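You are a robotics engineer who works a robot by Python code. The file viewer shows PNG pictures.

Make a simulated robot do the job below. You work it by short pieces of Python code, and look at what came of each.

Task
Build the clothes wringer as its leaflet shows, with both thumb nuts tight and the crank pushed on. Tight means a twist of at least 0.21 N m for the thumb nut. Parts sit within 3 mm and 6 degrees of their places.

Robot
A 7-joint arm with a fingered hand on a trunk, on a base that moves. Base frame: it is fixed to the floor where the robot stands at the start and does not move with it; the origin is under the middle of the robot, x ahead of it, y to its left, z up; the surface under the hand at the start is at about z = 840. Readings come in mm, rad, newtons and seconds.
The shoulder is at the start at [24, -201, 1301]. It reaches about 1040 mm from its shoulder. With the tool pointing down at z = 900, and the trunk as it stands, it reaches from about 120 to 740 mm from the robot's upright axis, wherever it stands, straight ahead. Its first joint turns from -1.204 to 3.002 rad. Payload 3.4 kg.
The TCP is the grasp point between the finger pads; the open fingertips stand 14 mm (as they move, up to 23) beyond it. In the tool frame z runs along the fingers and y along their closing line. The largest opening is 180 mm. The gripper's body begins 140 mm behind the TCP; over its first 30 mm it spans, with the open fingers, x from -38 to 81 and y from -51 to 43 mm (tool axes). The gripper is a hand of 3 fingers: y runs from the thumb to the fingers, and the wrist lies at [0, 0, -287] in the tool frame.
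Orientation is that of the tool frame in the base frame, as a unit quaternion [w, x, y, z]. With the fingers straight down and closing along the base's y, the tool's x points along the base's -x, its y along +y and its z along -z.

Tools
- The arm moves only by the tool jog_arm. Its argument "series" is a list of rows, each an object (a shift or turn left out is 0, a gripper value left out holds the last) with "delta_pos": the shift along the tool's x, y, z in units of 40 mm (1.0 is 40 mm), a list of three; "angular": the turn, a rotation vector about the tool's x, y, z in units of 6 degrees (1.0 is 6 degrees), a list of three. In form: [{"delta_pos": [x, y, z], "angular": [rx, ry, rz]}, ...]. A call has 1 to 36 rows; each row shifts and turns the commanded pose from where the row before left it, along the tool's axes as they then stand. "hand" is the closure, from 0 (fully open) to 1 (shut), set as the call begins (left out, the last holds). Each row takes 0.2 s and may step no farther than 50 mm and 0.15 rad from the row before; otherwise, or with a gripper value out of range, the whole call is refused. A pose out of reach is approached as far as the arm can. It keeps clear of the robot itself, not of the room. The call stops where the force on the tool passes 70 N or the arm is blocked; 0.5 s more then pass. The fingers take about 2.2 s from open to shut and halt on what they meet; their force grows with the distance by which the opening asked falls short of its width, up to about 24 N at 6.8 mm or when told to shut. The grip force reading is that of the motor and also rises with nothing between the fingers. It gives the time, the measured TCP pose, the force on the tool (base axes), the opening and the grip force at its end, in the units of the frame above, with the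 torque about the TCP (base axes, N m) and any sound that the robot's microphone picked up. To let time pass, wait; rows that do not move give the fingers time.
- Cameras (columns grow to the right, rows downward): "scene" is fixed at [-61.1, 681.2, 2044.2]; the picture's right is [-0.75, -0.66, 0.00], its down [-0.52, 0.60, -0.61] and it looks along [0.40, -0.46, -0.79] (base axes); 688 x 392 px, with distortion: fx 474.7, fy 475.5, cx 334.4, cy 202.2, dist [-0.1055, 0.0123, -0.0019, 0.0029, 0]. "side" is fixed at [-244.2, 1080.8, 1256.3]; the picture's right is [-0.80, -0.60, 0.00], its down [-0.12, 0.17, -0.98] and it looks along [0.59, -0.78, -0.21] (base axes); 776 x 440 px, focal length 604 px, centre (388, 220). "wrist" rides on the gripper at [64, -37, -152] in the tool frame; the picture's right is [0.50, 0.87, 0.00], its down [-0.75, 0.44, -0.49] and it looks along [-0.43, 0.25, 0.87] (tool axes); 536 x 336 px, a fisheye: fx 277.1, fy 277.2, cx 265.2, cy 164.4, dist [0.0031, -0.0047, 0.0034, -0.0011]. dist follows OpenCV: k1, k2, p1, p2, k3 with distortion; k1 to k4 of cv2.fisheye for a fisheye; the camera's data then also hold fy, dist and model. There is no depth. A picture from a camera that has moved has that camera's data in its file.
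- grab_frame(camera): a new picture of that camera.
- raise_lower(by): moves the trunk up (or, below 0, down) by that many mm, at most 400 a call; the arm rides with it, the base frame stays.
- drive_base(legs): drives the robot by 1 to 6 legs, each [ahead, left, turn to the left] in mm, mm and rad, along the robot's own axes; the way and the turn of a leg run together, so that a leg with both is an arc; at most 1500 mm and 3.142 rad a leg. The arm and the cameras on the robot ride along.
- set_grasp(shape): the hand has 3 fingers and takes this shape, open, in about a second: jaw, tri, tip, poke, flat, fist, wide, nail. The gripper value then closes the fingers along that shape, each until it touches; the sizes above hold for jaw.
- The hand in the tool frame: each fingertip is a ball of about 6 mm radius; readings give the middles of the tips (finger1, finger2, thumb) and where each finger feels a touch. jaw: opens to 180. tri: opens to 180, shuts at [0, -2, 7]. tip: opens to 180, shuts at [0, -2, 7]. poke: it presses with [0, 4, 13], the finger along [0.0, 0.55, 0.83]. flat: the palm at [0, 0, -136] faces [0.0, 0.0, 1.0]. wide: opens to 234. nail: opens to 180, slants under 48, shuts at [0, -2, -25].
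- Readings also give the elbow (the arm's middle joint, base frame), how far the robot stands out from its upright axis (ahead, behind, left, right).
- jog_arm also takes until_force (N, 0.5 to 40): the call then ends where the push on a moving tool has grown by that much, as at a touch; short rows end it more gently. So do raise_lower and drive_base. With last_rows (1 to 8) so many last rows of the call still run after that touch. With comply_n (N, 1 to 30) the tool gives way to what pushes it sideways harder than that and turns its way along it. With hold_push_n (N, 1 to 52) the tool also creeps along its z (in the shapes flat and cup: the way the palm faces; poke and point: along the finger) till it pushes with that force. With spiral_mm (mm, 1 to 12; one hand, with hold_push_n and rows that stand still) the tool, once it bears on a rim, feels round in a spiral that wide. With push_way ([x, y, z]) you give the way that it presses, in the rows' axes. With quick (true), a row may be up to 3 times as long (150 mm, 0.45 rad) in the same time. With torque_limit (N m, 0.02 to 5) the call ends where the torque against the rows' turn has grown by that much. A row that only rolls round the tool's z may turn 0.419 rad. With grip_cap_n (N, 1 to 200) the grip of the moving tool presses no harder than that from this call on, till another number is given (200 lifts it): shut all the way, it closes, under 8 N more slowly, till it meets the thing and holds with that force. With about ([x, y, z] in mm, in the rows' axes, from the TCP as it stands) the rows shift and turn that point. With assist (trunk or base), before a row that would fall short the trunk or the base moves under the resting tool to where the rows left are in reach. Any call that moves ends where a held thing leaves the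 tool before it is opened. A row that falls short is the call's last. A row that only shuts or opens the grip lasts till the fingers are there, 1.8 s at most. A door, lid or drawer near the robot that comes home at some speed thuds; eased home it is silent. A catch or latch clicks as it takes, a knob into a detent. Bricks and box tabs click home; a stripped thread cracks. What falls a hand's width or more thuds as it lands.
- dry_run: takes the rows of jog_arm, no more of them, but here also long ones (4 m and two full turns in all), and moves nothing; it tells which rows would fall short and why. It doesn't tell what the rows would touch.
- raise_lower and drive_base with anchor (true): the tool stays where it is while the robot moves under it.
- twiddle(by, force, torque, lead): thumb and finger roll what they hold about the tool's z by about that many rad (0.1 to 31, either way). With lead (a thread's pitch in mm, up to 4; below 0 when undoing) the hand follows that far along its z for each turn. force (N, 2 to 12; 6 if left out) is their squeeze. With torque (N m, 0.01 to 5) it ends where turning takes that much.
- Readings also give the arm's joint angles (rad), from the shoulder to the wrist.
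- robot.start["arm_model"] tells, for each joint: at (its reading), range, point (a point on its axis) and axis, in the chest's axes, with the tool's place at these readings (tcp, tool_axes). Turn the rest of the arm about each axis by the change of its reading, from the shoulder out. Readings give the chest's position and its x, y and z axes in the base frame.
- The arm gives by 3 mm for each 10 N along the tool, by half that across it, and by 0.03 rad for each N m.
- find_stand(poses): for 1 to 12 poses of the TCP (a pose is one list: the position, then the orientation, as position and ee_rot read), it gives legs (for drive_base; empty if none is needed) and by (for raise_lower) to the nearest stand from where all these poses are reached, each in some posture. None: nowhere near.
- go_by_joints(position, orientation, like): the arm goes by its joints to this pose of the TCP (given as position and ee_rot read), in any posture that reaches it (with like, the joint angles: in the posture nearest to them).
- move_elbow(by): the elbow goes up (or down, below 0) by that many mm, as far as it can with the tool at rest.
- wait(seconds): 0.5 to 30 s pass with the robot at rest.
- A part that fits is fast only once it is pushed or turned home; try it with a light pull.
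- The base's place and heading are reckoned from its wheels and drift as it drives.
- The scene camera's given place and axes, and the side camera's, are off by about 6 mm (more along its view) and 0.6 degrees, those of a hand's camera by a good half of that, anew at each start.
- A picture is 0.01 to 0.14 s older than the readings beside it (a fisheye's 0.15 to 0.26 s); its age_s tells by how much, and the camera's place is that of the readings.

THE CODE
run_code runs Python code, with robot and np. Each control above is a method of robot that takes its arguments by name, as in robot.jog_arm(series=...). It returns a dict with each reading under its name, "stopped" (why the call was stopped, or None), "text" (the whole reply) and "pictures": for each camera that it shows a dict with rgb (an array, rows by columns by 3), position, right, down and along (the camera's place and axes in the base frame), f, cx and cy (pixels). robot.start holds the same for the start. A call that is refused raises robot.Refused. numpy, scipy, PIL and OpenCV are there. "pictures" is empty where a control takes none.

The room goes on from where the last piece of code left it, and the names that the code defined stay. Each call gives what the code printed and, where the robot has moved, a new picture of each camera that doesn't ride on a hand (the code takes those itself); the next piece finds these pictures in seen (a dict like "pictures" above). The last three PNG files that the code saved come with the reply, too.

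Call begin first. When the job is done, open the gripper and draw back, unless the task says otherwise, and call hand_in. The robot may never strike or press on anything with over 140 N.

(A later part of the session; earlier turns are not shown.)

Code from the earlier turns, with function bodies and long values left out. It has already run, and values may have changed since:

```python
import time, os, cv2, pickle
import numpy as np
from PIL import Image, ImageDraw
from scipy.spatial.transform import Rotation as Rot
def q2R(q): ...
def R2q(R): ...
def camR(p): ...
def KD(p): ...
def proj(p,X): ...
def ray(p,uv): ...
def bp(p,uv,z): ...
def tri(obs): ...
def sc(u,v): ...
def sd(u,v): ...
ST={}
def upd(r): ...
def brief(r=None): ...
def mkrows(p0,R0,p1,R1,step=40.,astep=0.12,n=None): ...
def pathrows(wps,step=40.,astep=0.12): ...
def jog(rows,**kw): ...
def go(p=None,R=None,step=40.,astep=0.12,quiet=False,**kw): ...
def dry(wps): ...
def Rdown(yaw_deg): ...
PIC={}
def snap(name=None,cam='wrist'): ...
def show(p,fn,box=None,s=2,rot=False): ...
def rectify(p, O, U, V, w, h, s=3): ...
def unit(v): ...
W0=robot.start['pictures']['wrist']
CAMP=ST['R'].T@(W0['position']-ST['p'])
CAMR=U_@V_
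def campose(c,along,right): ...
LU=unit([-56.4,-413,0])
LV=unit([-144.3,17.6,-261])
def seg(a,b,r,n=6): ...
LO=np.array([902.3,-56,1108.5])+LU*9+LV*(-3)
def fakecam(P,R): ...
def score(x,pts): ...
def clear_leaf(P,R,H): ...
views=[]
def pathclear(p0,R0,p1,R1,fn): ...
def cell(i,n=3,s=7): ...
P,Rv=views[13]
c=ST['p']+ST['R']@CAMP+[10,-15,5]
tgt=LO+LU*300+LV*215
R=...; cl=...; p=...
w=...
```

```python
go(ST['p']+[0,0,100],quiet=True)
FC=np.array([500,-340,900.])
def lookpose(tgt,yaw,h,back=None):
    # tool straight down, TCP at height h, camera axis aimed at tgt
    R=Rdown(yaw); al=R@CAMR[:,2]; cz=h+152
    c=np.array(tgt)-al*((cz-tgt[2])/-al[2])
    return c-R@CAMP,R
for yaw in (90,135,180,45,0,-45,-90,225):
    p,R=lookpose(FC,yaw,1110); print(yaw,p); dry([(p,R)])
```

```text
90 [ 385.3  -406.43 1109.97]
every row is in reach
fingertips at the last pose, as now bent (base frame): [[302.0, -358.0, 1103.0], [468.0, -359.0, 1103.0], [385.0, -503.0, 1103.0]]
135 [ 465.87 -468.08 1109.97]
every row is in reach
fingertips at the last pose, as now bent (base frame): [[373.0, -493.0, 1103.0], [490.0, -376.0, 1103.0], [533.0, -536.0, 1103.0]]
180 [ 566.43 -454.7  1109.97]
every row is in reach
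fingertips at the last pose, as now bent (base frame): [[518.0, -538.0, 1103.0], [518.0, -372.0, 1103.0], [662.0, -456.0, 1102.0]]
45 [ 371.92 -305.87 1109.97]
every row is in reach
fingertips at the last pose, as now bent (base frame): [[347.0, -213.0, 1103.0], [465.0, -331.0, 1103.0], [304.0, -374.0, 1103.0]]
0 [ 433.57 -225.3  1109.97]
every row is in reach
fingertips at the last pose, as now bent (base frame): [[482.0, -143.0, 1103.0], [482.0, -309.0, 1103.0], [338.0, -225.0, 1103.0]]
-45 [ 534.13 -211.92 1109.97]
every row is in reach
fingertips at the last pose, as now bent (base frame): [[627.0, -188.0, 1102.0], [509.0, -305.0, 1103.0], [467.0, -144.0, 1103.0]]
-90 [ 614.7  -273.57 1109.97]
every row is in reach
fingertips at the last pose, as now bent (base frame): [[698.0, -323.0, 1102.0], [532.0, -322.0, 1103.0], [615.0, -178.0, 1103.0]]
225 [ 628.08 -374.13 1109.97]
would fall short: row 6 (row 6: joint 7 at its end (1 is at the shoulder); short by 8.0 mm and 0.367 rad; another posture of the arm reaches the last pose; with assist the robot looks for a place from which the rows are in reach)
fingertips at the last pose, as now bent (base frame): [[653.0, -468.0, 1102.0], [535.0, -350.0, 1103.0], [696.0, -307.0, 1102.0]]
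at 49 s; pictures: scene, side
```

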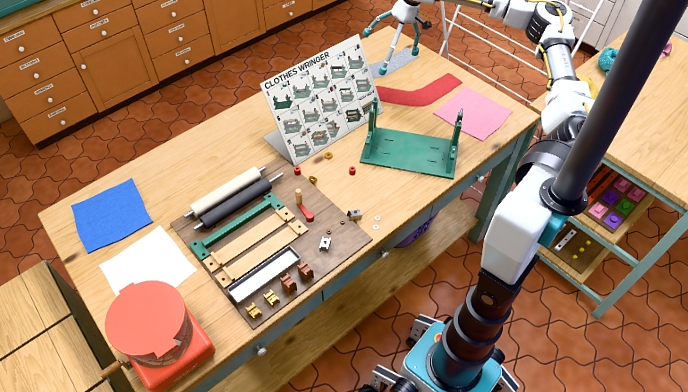

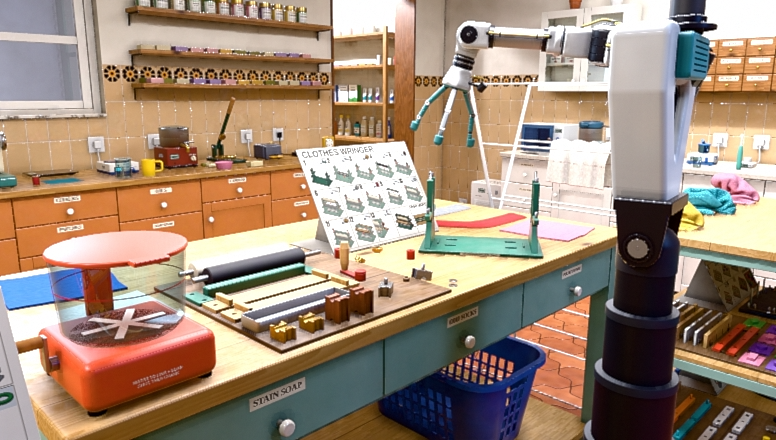

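```python
def rest(s=0.5):
    return upd(robot.wait(seconds=s))
def snapm(name=None,n=3):
    rest(); w=snap(); acc=w['rgb'].astype(np.float32)
    for k in range(n-1): acc+=snap()['rgb']
    w['rgb']=np.clip(acc/n+0.5,0,255).astype(np.uint8)
    if name: PIC[name]=w; pickle.dump(w,open('pic_'+name+'.pkl','wb'))
    return w
FC=np.array([500,-340,960.])
for yaw in (180,135,90,45,0,-45,-90):
    p,R=lookpose(FC,yaw,1105); go(p,R); w=snapm('F%d'%yaw)
    print(ST['R'].T@(w['position']-ST['p']))
def mosaic(names,fn,s=1.8,cols=2):
    ims=[cv2.resize(PIC[n]['rgb'],None,fx=s,fy=s,interpolation=cv2.INTER_CUBIC) for n in names]
    while len(ims)%cols: ims.append(ims[0]*0)
    Image.fromarray(np.vstack([np.hstack(ims[i:i+cols]) for i in range(0,len(ims),cols)])).save(fn)
mosaic(['F180','F135','F90','F45'],'a.png');mosaic(['F0','F-45','F-90'],'b.png')
```

```text
t=53.2 p=[547.9, -423.7, 1103.7] z=[ 0. -0. -1.] y=[-1. -0. -0.] F=[-0.2, -0.3, 0.2] T=[0.04, -0.01, -0.02] w=179.7 ff=0.0 {"joints allow a turn about the tool's z of": [5.585, -0.349]}
[  62.58  -37.79 -151.94]
t=55.6 p=[477.1, -432.6, 1106.7] z=[-0. -0. -1.] y=[-0.7   0.71 -0.  ] F=[0.6, -0.6, -0.3] T=[-0.01, -0.01, -0.05] w=179.7 ff=0.0 {"joints allow a turn about the tool's z of": [4.712, -1.222]}
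[  64.03  -36.76 -151.49]
t=58.1 p=[414.6, -386.2, 1104.4] z=[-0.    0.01 -1.  ] y=[-0.01  1.    0.01] F=[-0.1, -0.4, 0.3] T=[0.0, 0.0, -0.02] w=179.7 ff=0.1 {"joints allow a turn about the tool's z of": [3.665, -2.269]}
[  63.32  -37.89 -151.66]
t=60.5 p=[409.4, -315.1, 1105.8] z=[-0. -0. -1.] y=[ 0.71  0.7  -0.  ] F=[-0.1, -0.1, -0.3] T=[0.04, 0.01, 0.02] w=179.7 ff=0.0 {"joints allow a turn about the tool's z of": [2.618, -3.142]}
[  64.33  -37.65 -151.58]
t=63.1 p=[451.7, -257.9, 1104.3] z=[ 0. -0. -1.] y=[ 1. -0.  0.] F=[1.0, -0.4, -0.2] T=[-0.01, 0.01, 0.0] w=179.7 ff=0.0 {"joints allow a turn about the tool's z of": [1.92, -4.014]}
[  63.45  -36.87 -151.52]
t=65.5 p=[524.1, -247.5, 1105.4] z=[ 0.    0.01 -1.  ] y=[ 0.71 -0.71 -0.  ] F=[0.4, -0.6, -0.5] T=[0.01, 0.01, 0.02] w=179.7 ff=0.1 {"joints allow a turn about the tool's z of": [1.222, -4.712]}
[  64.97  -36.17 -151.81]
t=67.9 p=[584.3, -293.7, 1105.8] z=[-0.01  0.   -1.  ] y=[-0. -1. -0.] F=[-0.5, -0.7, -0.1] T=[0.03, 0.01, -0.02] w=179.7 ff=0.0 {"joints allow a turn about the tool's z of": [0.524, -5.411]}
[  62.7   -38.   -150.88]
at 68 s; pictures: scene, side, a.png, b.png
```

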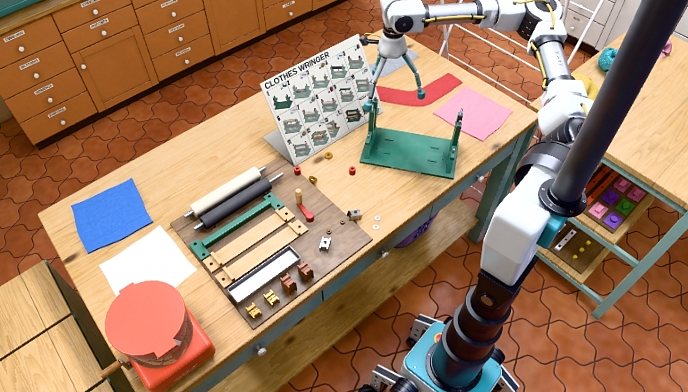

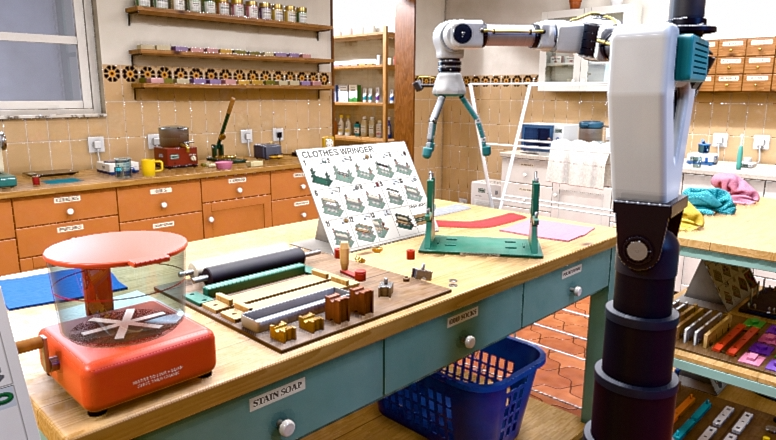

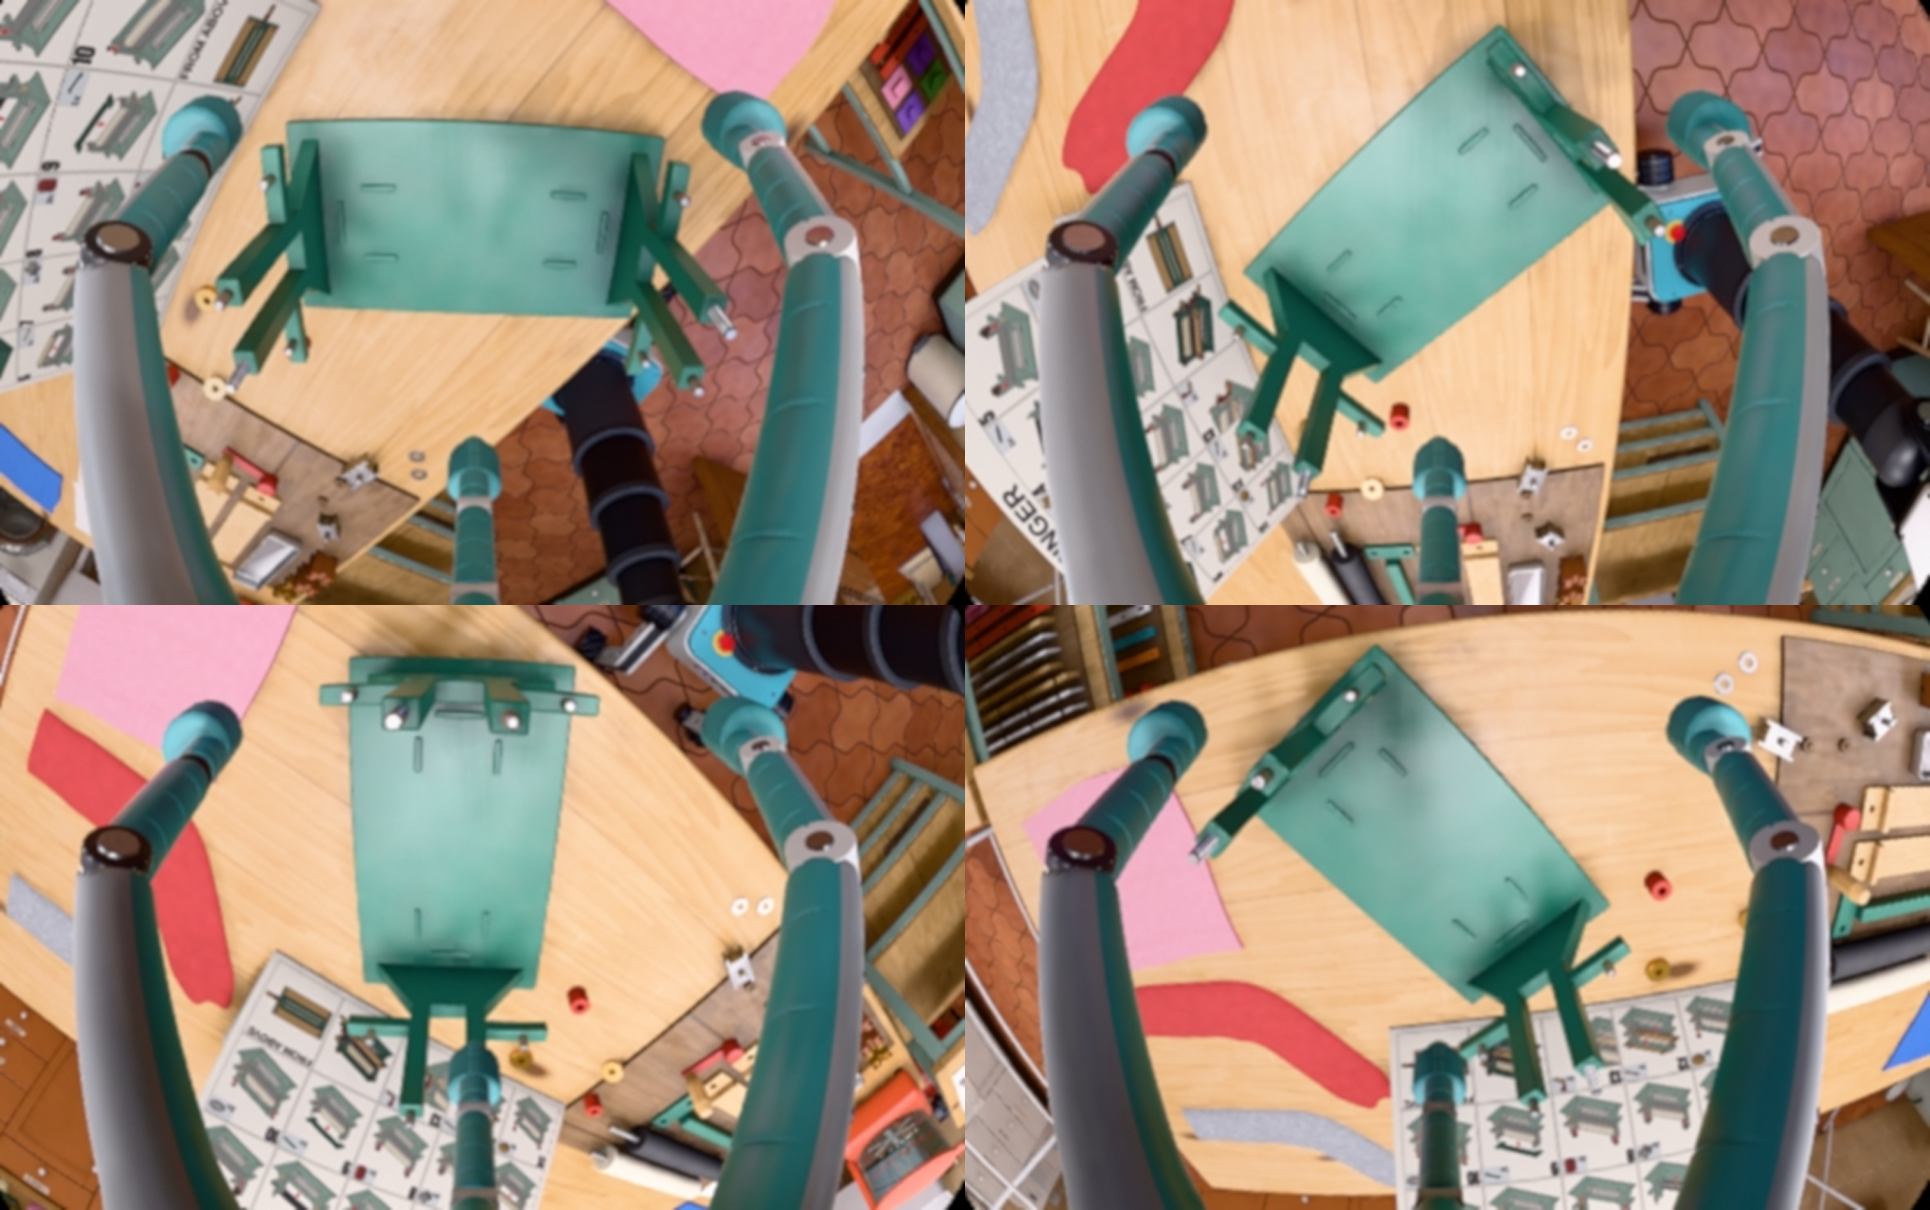

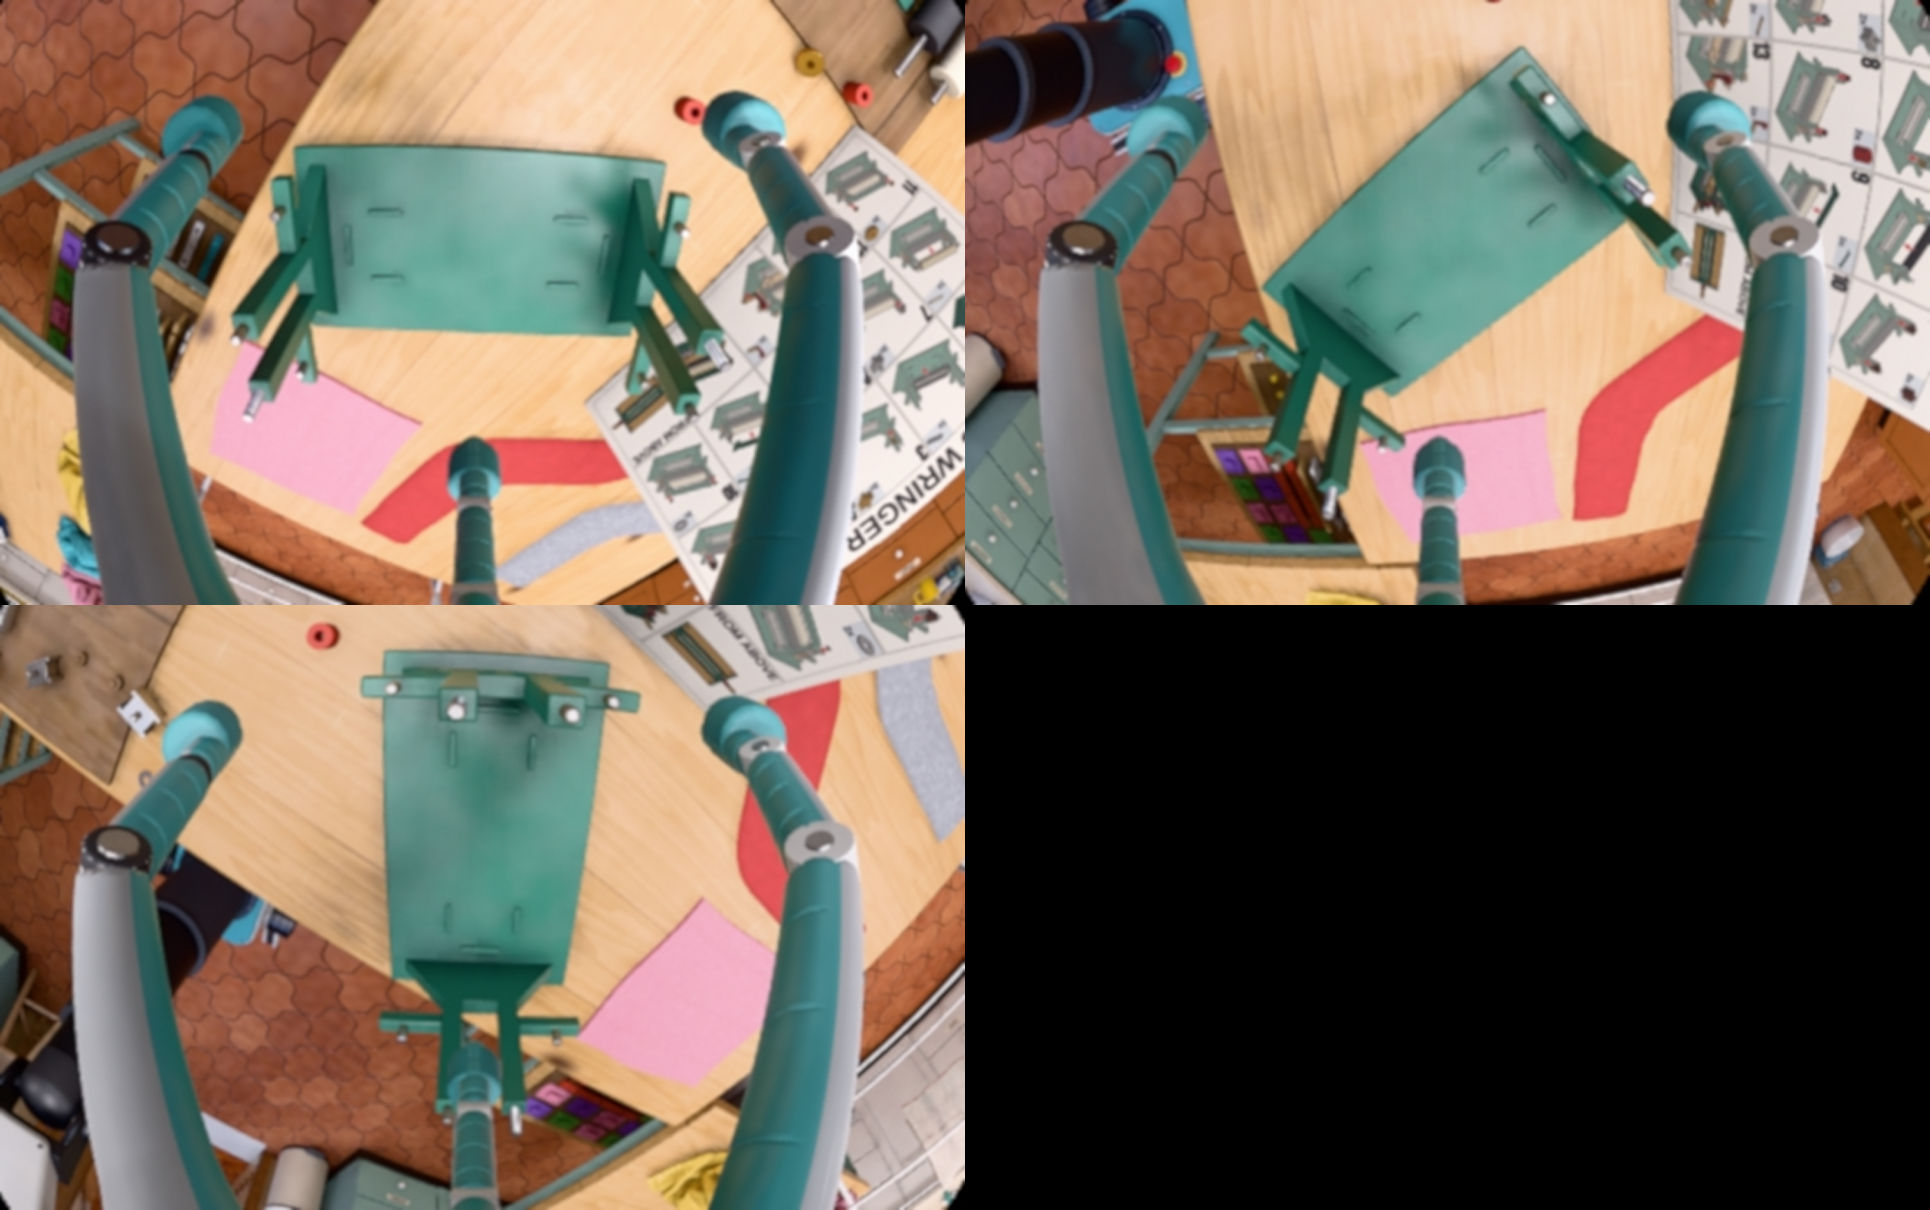

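```python
MASK=np.full((336,536),255,np.uint8)
for poly in [[(175,130),(235,100),(275,130),(270,175),(175,300),(215,560),(260,672),(100,672),(78,300),(90,255),(140,235)],[(775,130),(815,95),(875,120),(885,170),(920,235),(960,260),(965,420),(930,672),(785,672),(850,440),(865,290),(810,190)],[(492,500),(525,478),(560,500),(560,672),(495,672)]]:
    cv2.fillPoly(MASK,[(np.array(poly)/2).astype(np.int32)],0)
MASK=cv2.erode(MASK,np.ones((9,9)));MASK[:3]=0;MASK[-3:]=0;MASK[:,:20]=0;MASK[:,-20:]=0
def rect2(p,O,U,V,w,h,s):
    i,j=np.meshgrid(np.arange(int(w*s))/s,np.arange(int(h*s))/s)
    X=np.array(O)[None]+i.reshape(-1,1)*np.array(U)[None]+j.reshape(-1,1)*np.array(V)[None]
    uv=proj(p,X).astype(np.float32);mx=uv[:,0].reshape(i.shape);my=uv[:,1].reshape(i.shape)
    g=p['rgb'].astype(np.float32)
    im=cv2.remap(g,mx,my,cv2.INTER_CUBIC);m=cv2.remap(MASK,mx,my,cv2.INTER_NEAREST)
    d=X-p['position'];dist=np.linalg.norm(d,axis=1);cosi=np.abs(d@np.cross(U,V))/dist
    res=(277/dist*cosi).reshape(i.shape)
    return im,m,res
def tracks_on_plane(names,O,U,V,w,h,s,half=12,srch=10,minres=0.3,nmax=150,q=0.03,thr=0.9):
    O=np.array(O,float);U=np.array(U,float);V=np.array(V,float)
    RS={n:rect2(PIC[n],O,U,V,w,h,s) for n in names};out=[];taken=[]
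    k=np.ones((2*half+1+2*4,)*2,np.uint8)
    OK={n:(cv2.erode(RS[n][1],k,borderValue=0)>0)&(RS[n][2]>minres) for n in names}
    G={n:cv2.GaussianBlur(RS[n][0].mean(2),(0,0),1.0) for n in names}
    for n in names:
        pts=cv2.goodFeaturesToTrack(G[n],nmax,q,half,mask=OK[n].astype(np.uint8),blockSize=11)
        if pts is None: continue
        for x,y in pts.reshape(-1,2).astype(int):
            if taken and np.min(np.abs(np.array(taken)-[x,y]).max(1))<half: continue
            H,Wd=G[n].shape
            if min(x,y,Wd-1-x,H-1-y)<half+srch+1: continue
            T=G[n][y-half:y+half+1,x-half:x+half+1];ob={}
            if T.std()<4: continue
            for m in names:
                if not OK[m][y,x]: continue
                c=cv2.matchTemplate(G[m][y-half-srch:y+half+srch+1,x-half-srch:x+half+srch+1],T,cv2.TM_CCOEFF_NORMED)
                j,i=np.unravel_index(c.argmax(),c.shape)
                if c[j,i]<thr or min(i,j,2*srch-i,2*srch-j)<1: continue
                g=np.array([c[j,i+1]-c[j,i-1],c[j+1,i]-c[j-1,i]])/2
                hxy=(c[j+1,i+1]-c[j+1,i-1]-c[j-1,i+1]+c[j-1,i-1])/4
                Hs=np.array([[c[j,i+1]-2*c[j,i]+c[j,i-1],hxy],[hxy,c[j+1,i]-2*c[j,i]+c[j-1,i]]])
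                ev=np.linalg.eigvalsh(-Hs)
                if ev[0]<0.2*ev[1]: continue
                d=-np.linalg.solve(Hs,g)
                X=O+U*(x+i-srch+d[0])/s+V*(y+j-srch+d[1])/s
                ob[m]=proj(PIC[m],X)[0]
            if len(ob)>=3: out.append((O+U*x/s+V*y/s,ob));taken.append([x,y])
    return out
names=[n for n in PIC]
Fn=[n for n in names if n[0]=='F']
T1=tracks_on_plane(names,LO-10*LU-10*LV,LU,LV,440,320,1.2,half=14,srch=10,minres=0.35)
T2=tracks_on_plane(names,[200,-850,842],[1,0,0],[0,1,0],850,1000,0.9,half=10,srch=9,minres=0.3)
T3=tracks_on_plane(Fn,[-700,-1500,0],[1,0,0],[0,1,0],1300,2000,0.2,half=12,srch=8,minres=0.09)
print(len(T1),len(T2),len(T3),[sum(len(t[1]) for t in T) for T in (T1,T2,T3)])
for n in names: print(n,[sum(n in t[1] for t in T) for T in (T1,T2,T3)])
```

```text
213 122 0 [1589, 511, 0]
L0 [166, 12, 0]
cell0 [64, 1, 0]
cell1 [49, 0, 0]
cell2 [57, 2, 0]
cell3 [38, 0, 0]
cell4 [18, 1, 0]
cell9 [25, 2, 0]
cell8 [107, 0, 0]
cell7 [73, 3, 0]
cell6 [92, 0, 0]
cell5 [101, 0, 0]
cell11 [77, 8, 0]
cell10 [77, 8, 0]
cell12 [88, 90, 0]
cell13 [89, 90, 0]
cell14 [89, 90, 0]
b1 [78, 10, 0]
b2 [89, 89, 0]
F180 [14, 16, 0]
F135 [32, 14, 0]
F90 [64, 17, 0]
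F45 [59, 15, 0]
F0 [34, 15, 0]
F-45 [5, 19, 0]
F-90 [4, 9, 0]
at 68 s; pictures: none, as the robot has not moved
```

```python
from scipy.optimize import least_squares
use=[n for n in names if n not in('cell10','cell14')]
TR=[(X,{k:v for k,v in ob.items() if k in use}) for X,ob in T1+T2]
# drop table-plane tracks that lie on the leaflet or frame unless seen widely
TR=[t for t in TR if len(t[1])>=4]
oi=np.array([i for i,t in enumerate(TR) for n in t[1]]);on=np.array([use.index(n) for t in TR for n in t[1]]);ouv=np.array([uv for t in TR for uv in t[1].values()])
K_,D_=KD(W0)
odir=cv2.fisheye.undistortPoints(ouv.reshape(-1,1,2),K_,D_).reshape(-1,2);odir=np.c_[odir,np.ones(len(odir))];odir/=np.linalg.norm(odir,axis=1)[:,None]
def orth(M):
    u,_,v=np.linalg.svd(M);return u@v
def solve(x,src,per=None,wt=None):
    dR=Rot.from_rotvec(x[3:6]).as_matrix();Cs=[];Ps=[]
    for k,n in enumerate(use):
        w=PIC[n]
        if src=='cam': C=orth(camR(w));P=w['position']
        else: C=w['R']@CAMR;P=w['tcp']+w['R']@CAMP
        P=P+C@x[:3];C=C@dR
        if per is not None: P=P+per[k,:3];C=Rot.from_rotvec(per[k,3:]).as_matrix()@C
        Cs.append(C);Ps.append(P)
    Cs=np.array(Cs)[on];Ps=np.array(Ps)[on];d=np.einsum('nij,nj->ni',Cs,odir)
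    M=np.eye(3)[None]-d[:,:,None]*d[:,None,:]
    X0=np.array([t[0] for t in TR]);wd=1/np.linalg.norm(X0[oi]-Ps,axis=1)**2
    if wt is not None: wd=wd*wt
    A=np.zeros((len(TR),3,3));b=np.zeros((len(TR),3));np.add.at(A,oi,M*wd[:,None,None]);np.add.at(b,oi,np.einsum('nij,nj->ni',M,Ps)*wd[:,None])
    X=np.linalg.solve(A+1e-12*np.eye(3),b[...,None])[...,0]
    v=X[oi]-Ps;v/=np.linalg.norm(v,axis=1)[:,None]
    return np.einsum('nji,nj->ni',Cs,v-d)[:,:2]*277,X
for src in ('cam','tcp'):
    f=lambda x:solve(x,src)[0].ravel()
    print(src,'before',np.median(np.abs(f(np.zeros(6)))))
    s=least_squares(f,np.zeros(6),loss='soft_l1',f_scale=0.4,x_scale=[1,1,1,.003,.003,.003]);print(s.x[:3],np.degrees(s.x[3:]),np.median(np.abs(s.fun)))
    e=s.fun.reshape(-1,2)
    print([ (n,np.median(e[on==k],0).round(2).tolist()) for k,n in enumerate(use)])
```

```text
cam before 0.6880015434476334
[1.76 3.4  3.44] [0.29 0.29 0.45] 0.4138058609070224
[('L0', [0.02, -1.42]), ('cell0', [0.59, -0.75]), ('cell1', [0.19, -0.21]), ('cell2', [-1.06, -1.44]), ('cell3', [2.82, 0.85]), ('cell4', [-1.35, -0.46]), ('cell9', [-0.37, 1.65]), ('cell8', [0.19, -0.04]), ('cell7', [-0.39, 0.99]), ('cell6', [-0.53, 0.19]), ('cell5', [0.43, 0.54]), ('cell11', [0.26, -0.23]), ('cell12', [-0.21, 0.01]), ('cell13', [-0.21, 0.0]), ('b1', [0.28, 0.95]), ('b2', [-0.21, 0.0]), ('F180', [-0.33, -0.29]), ('F135', [-0.06, -0.06]), ('F90', [0.66, 0.83]), ('F45', [0.15, 0.18]), ('F0', [0.17, -0.29]), ('F-45', [-0.5, -0.35]), ('F-90', [0.07, -0.51])]
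tcp before 0.7268283649342664
[0.24 3.39 2.73] [0.43 0.38 0.46] 0.49803282793824877
[('L0', [0.64, -0.98]), ('cell0', [0.22, -1.74]), ('cell1', [-0.7, -0.02]), ('cell2', [-2.01, -0.36]), ('cell3', [2.7, 0.61]), ('cell4', [-0.85, -1.44]), ('cell9', [-1.03, 1.17]), ('cell8', [0.13, -0.38]), ('cell7', [-0.19, 1.18]), ('cell6', [-0.35, 0.5]), ('cell5', [-0.05, 0.34]), ('cell11', [1.33, -0.84]), ('cell12', [0.08, 0.4]), ('cell13', [0.08, 0.41]), ('b1', [-0.64, 0.25]), ('b2', [0.09, 0.4]), ('F180', [-0.27, -0.28]), ('F135', [0.46, 0.43]), ('F90', [-0.56, 0.79]), ('F45', [-0.02, -0.41]), ('F0', [0.16, -0.1]), ('F-45', [-0.01, -0.44]), ('F-90', [-0.5, -0.28])]
at 68 s; pictures: none, as the robot has not moved
```

```python
def sharp(im,s,a=1.2):
    im=cv2.resize(im.astype(np.float32),None,fx=s,fy=s,interpolation=cv2.INTER_CUBIC)
    return np.clip(im+a*(im-cv2.GaussianBlur(im,(0,0),1.2*s)),0,255).astype(np.uint8)
def zoom(w,box,s=5,grid=20,marks=None,lines=None,a=1.0):
    x0,y0,x1,y1=[int(v) for v in box]
    src=cv2.copyMakeBorder(w['rgb'],200,200,200,200,cv2.BORDER_CONSTANT)
    im=sharp(src[y0+200:y1+200,x0+200:x1+200],s,a).copy()
    f=lambda uv:((np.array(uv)-[x0,y0]+0.5)*s-0.5)
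    if grid:
        for x in range((x0//grid+1)*grid,x1,grid):
            X=int(f([x,0])[0]);cv2.line(im,(X,0),(X,8),(255,255,0),1);cv2.putText(im,str(x),(X-14,22),0,0.45,(255,255,0),1,cv2.LINE_AA)
        for y in range((y0//grid+1)*grid,y1,grid):
            Y=int(f([0,y])[1]);cv2.line(im,(0,Y),(8,Y),(255,255,0),1);cv2.putText(im,str(y),(10,Y+5),0,0.45,(255,255,0),1,cv2.LINE_AA)
    if marks is not None:
        for uv in proj(w,marks): cv2.circle(im,tuple((f(uv)*16).astype(int).tolist()),32,(255,0,255),-1,cv2.LINE_AA,4)
    for L in (lines or []):
        col=(255,0,255)
        if isinstance(L,tuple): L,col=L
        L=np.array(L,float);Q=np.vstack([np.linspace(L[i],L[i+1],max(2,int(np.linalg.norm(L[i+1]-L[i])/8)+2)) for i in range(len(L)-1)])
        cv2.polylines(im,[(f(proj(w,Q))*16).astype(np.int32)],False,col,1,cv2.LINE_AA,4)
    return im
def save(im,fn): Image.fromarray(im).save(fn)
save(zoom(PIC['F180'],(105,55,425,235),6),'a.png');save(zoom(PIC['F0'],(105,65,425,245),6),'b.png')
save(np.hstack([zoom(PIC['F90'],(165,20,345,300),5),zoom(PIC['F-90'],(190,20,370,300),5)]),'c.png')
```

```text
at 68 s; pictures: a.png, b.png, c.png
```

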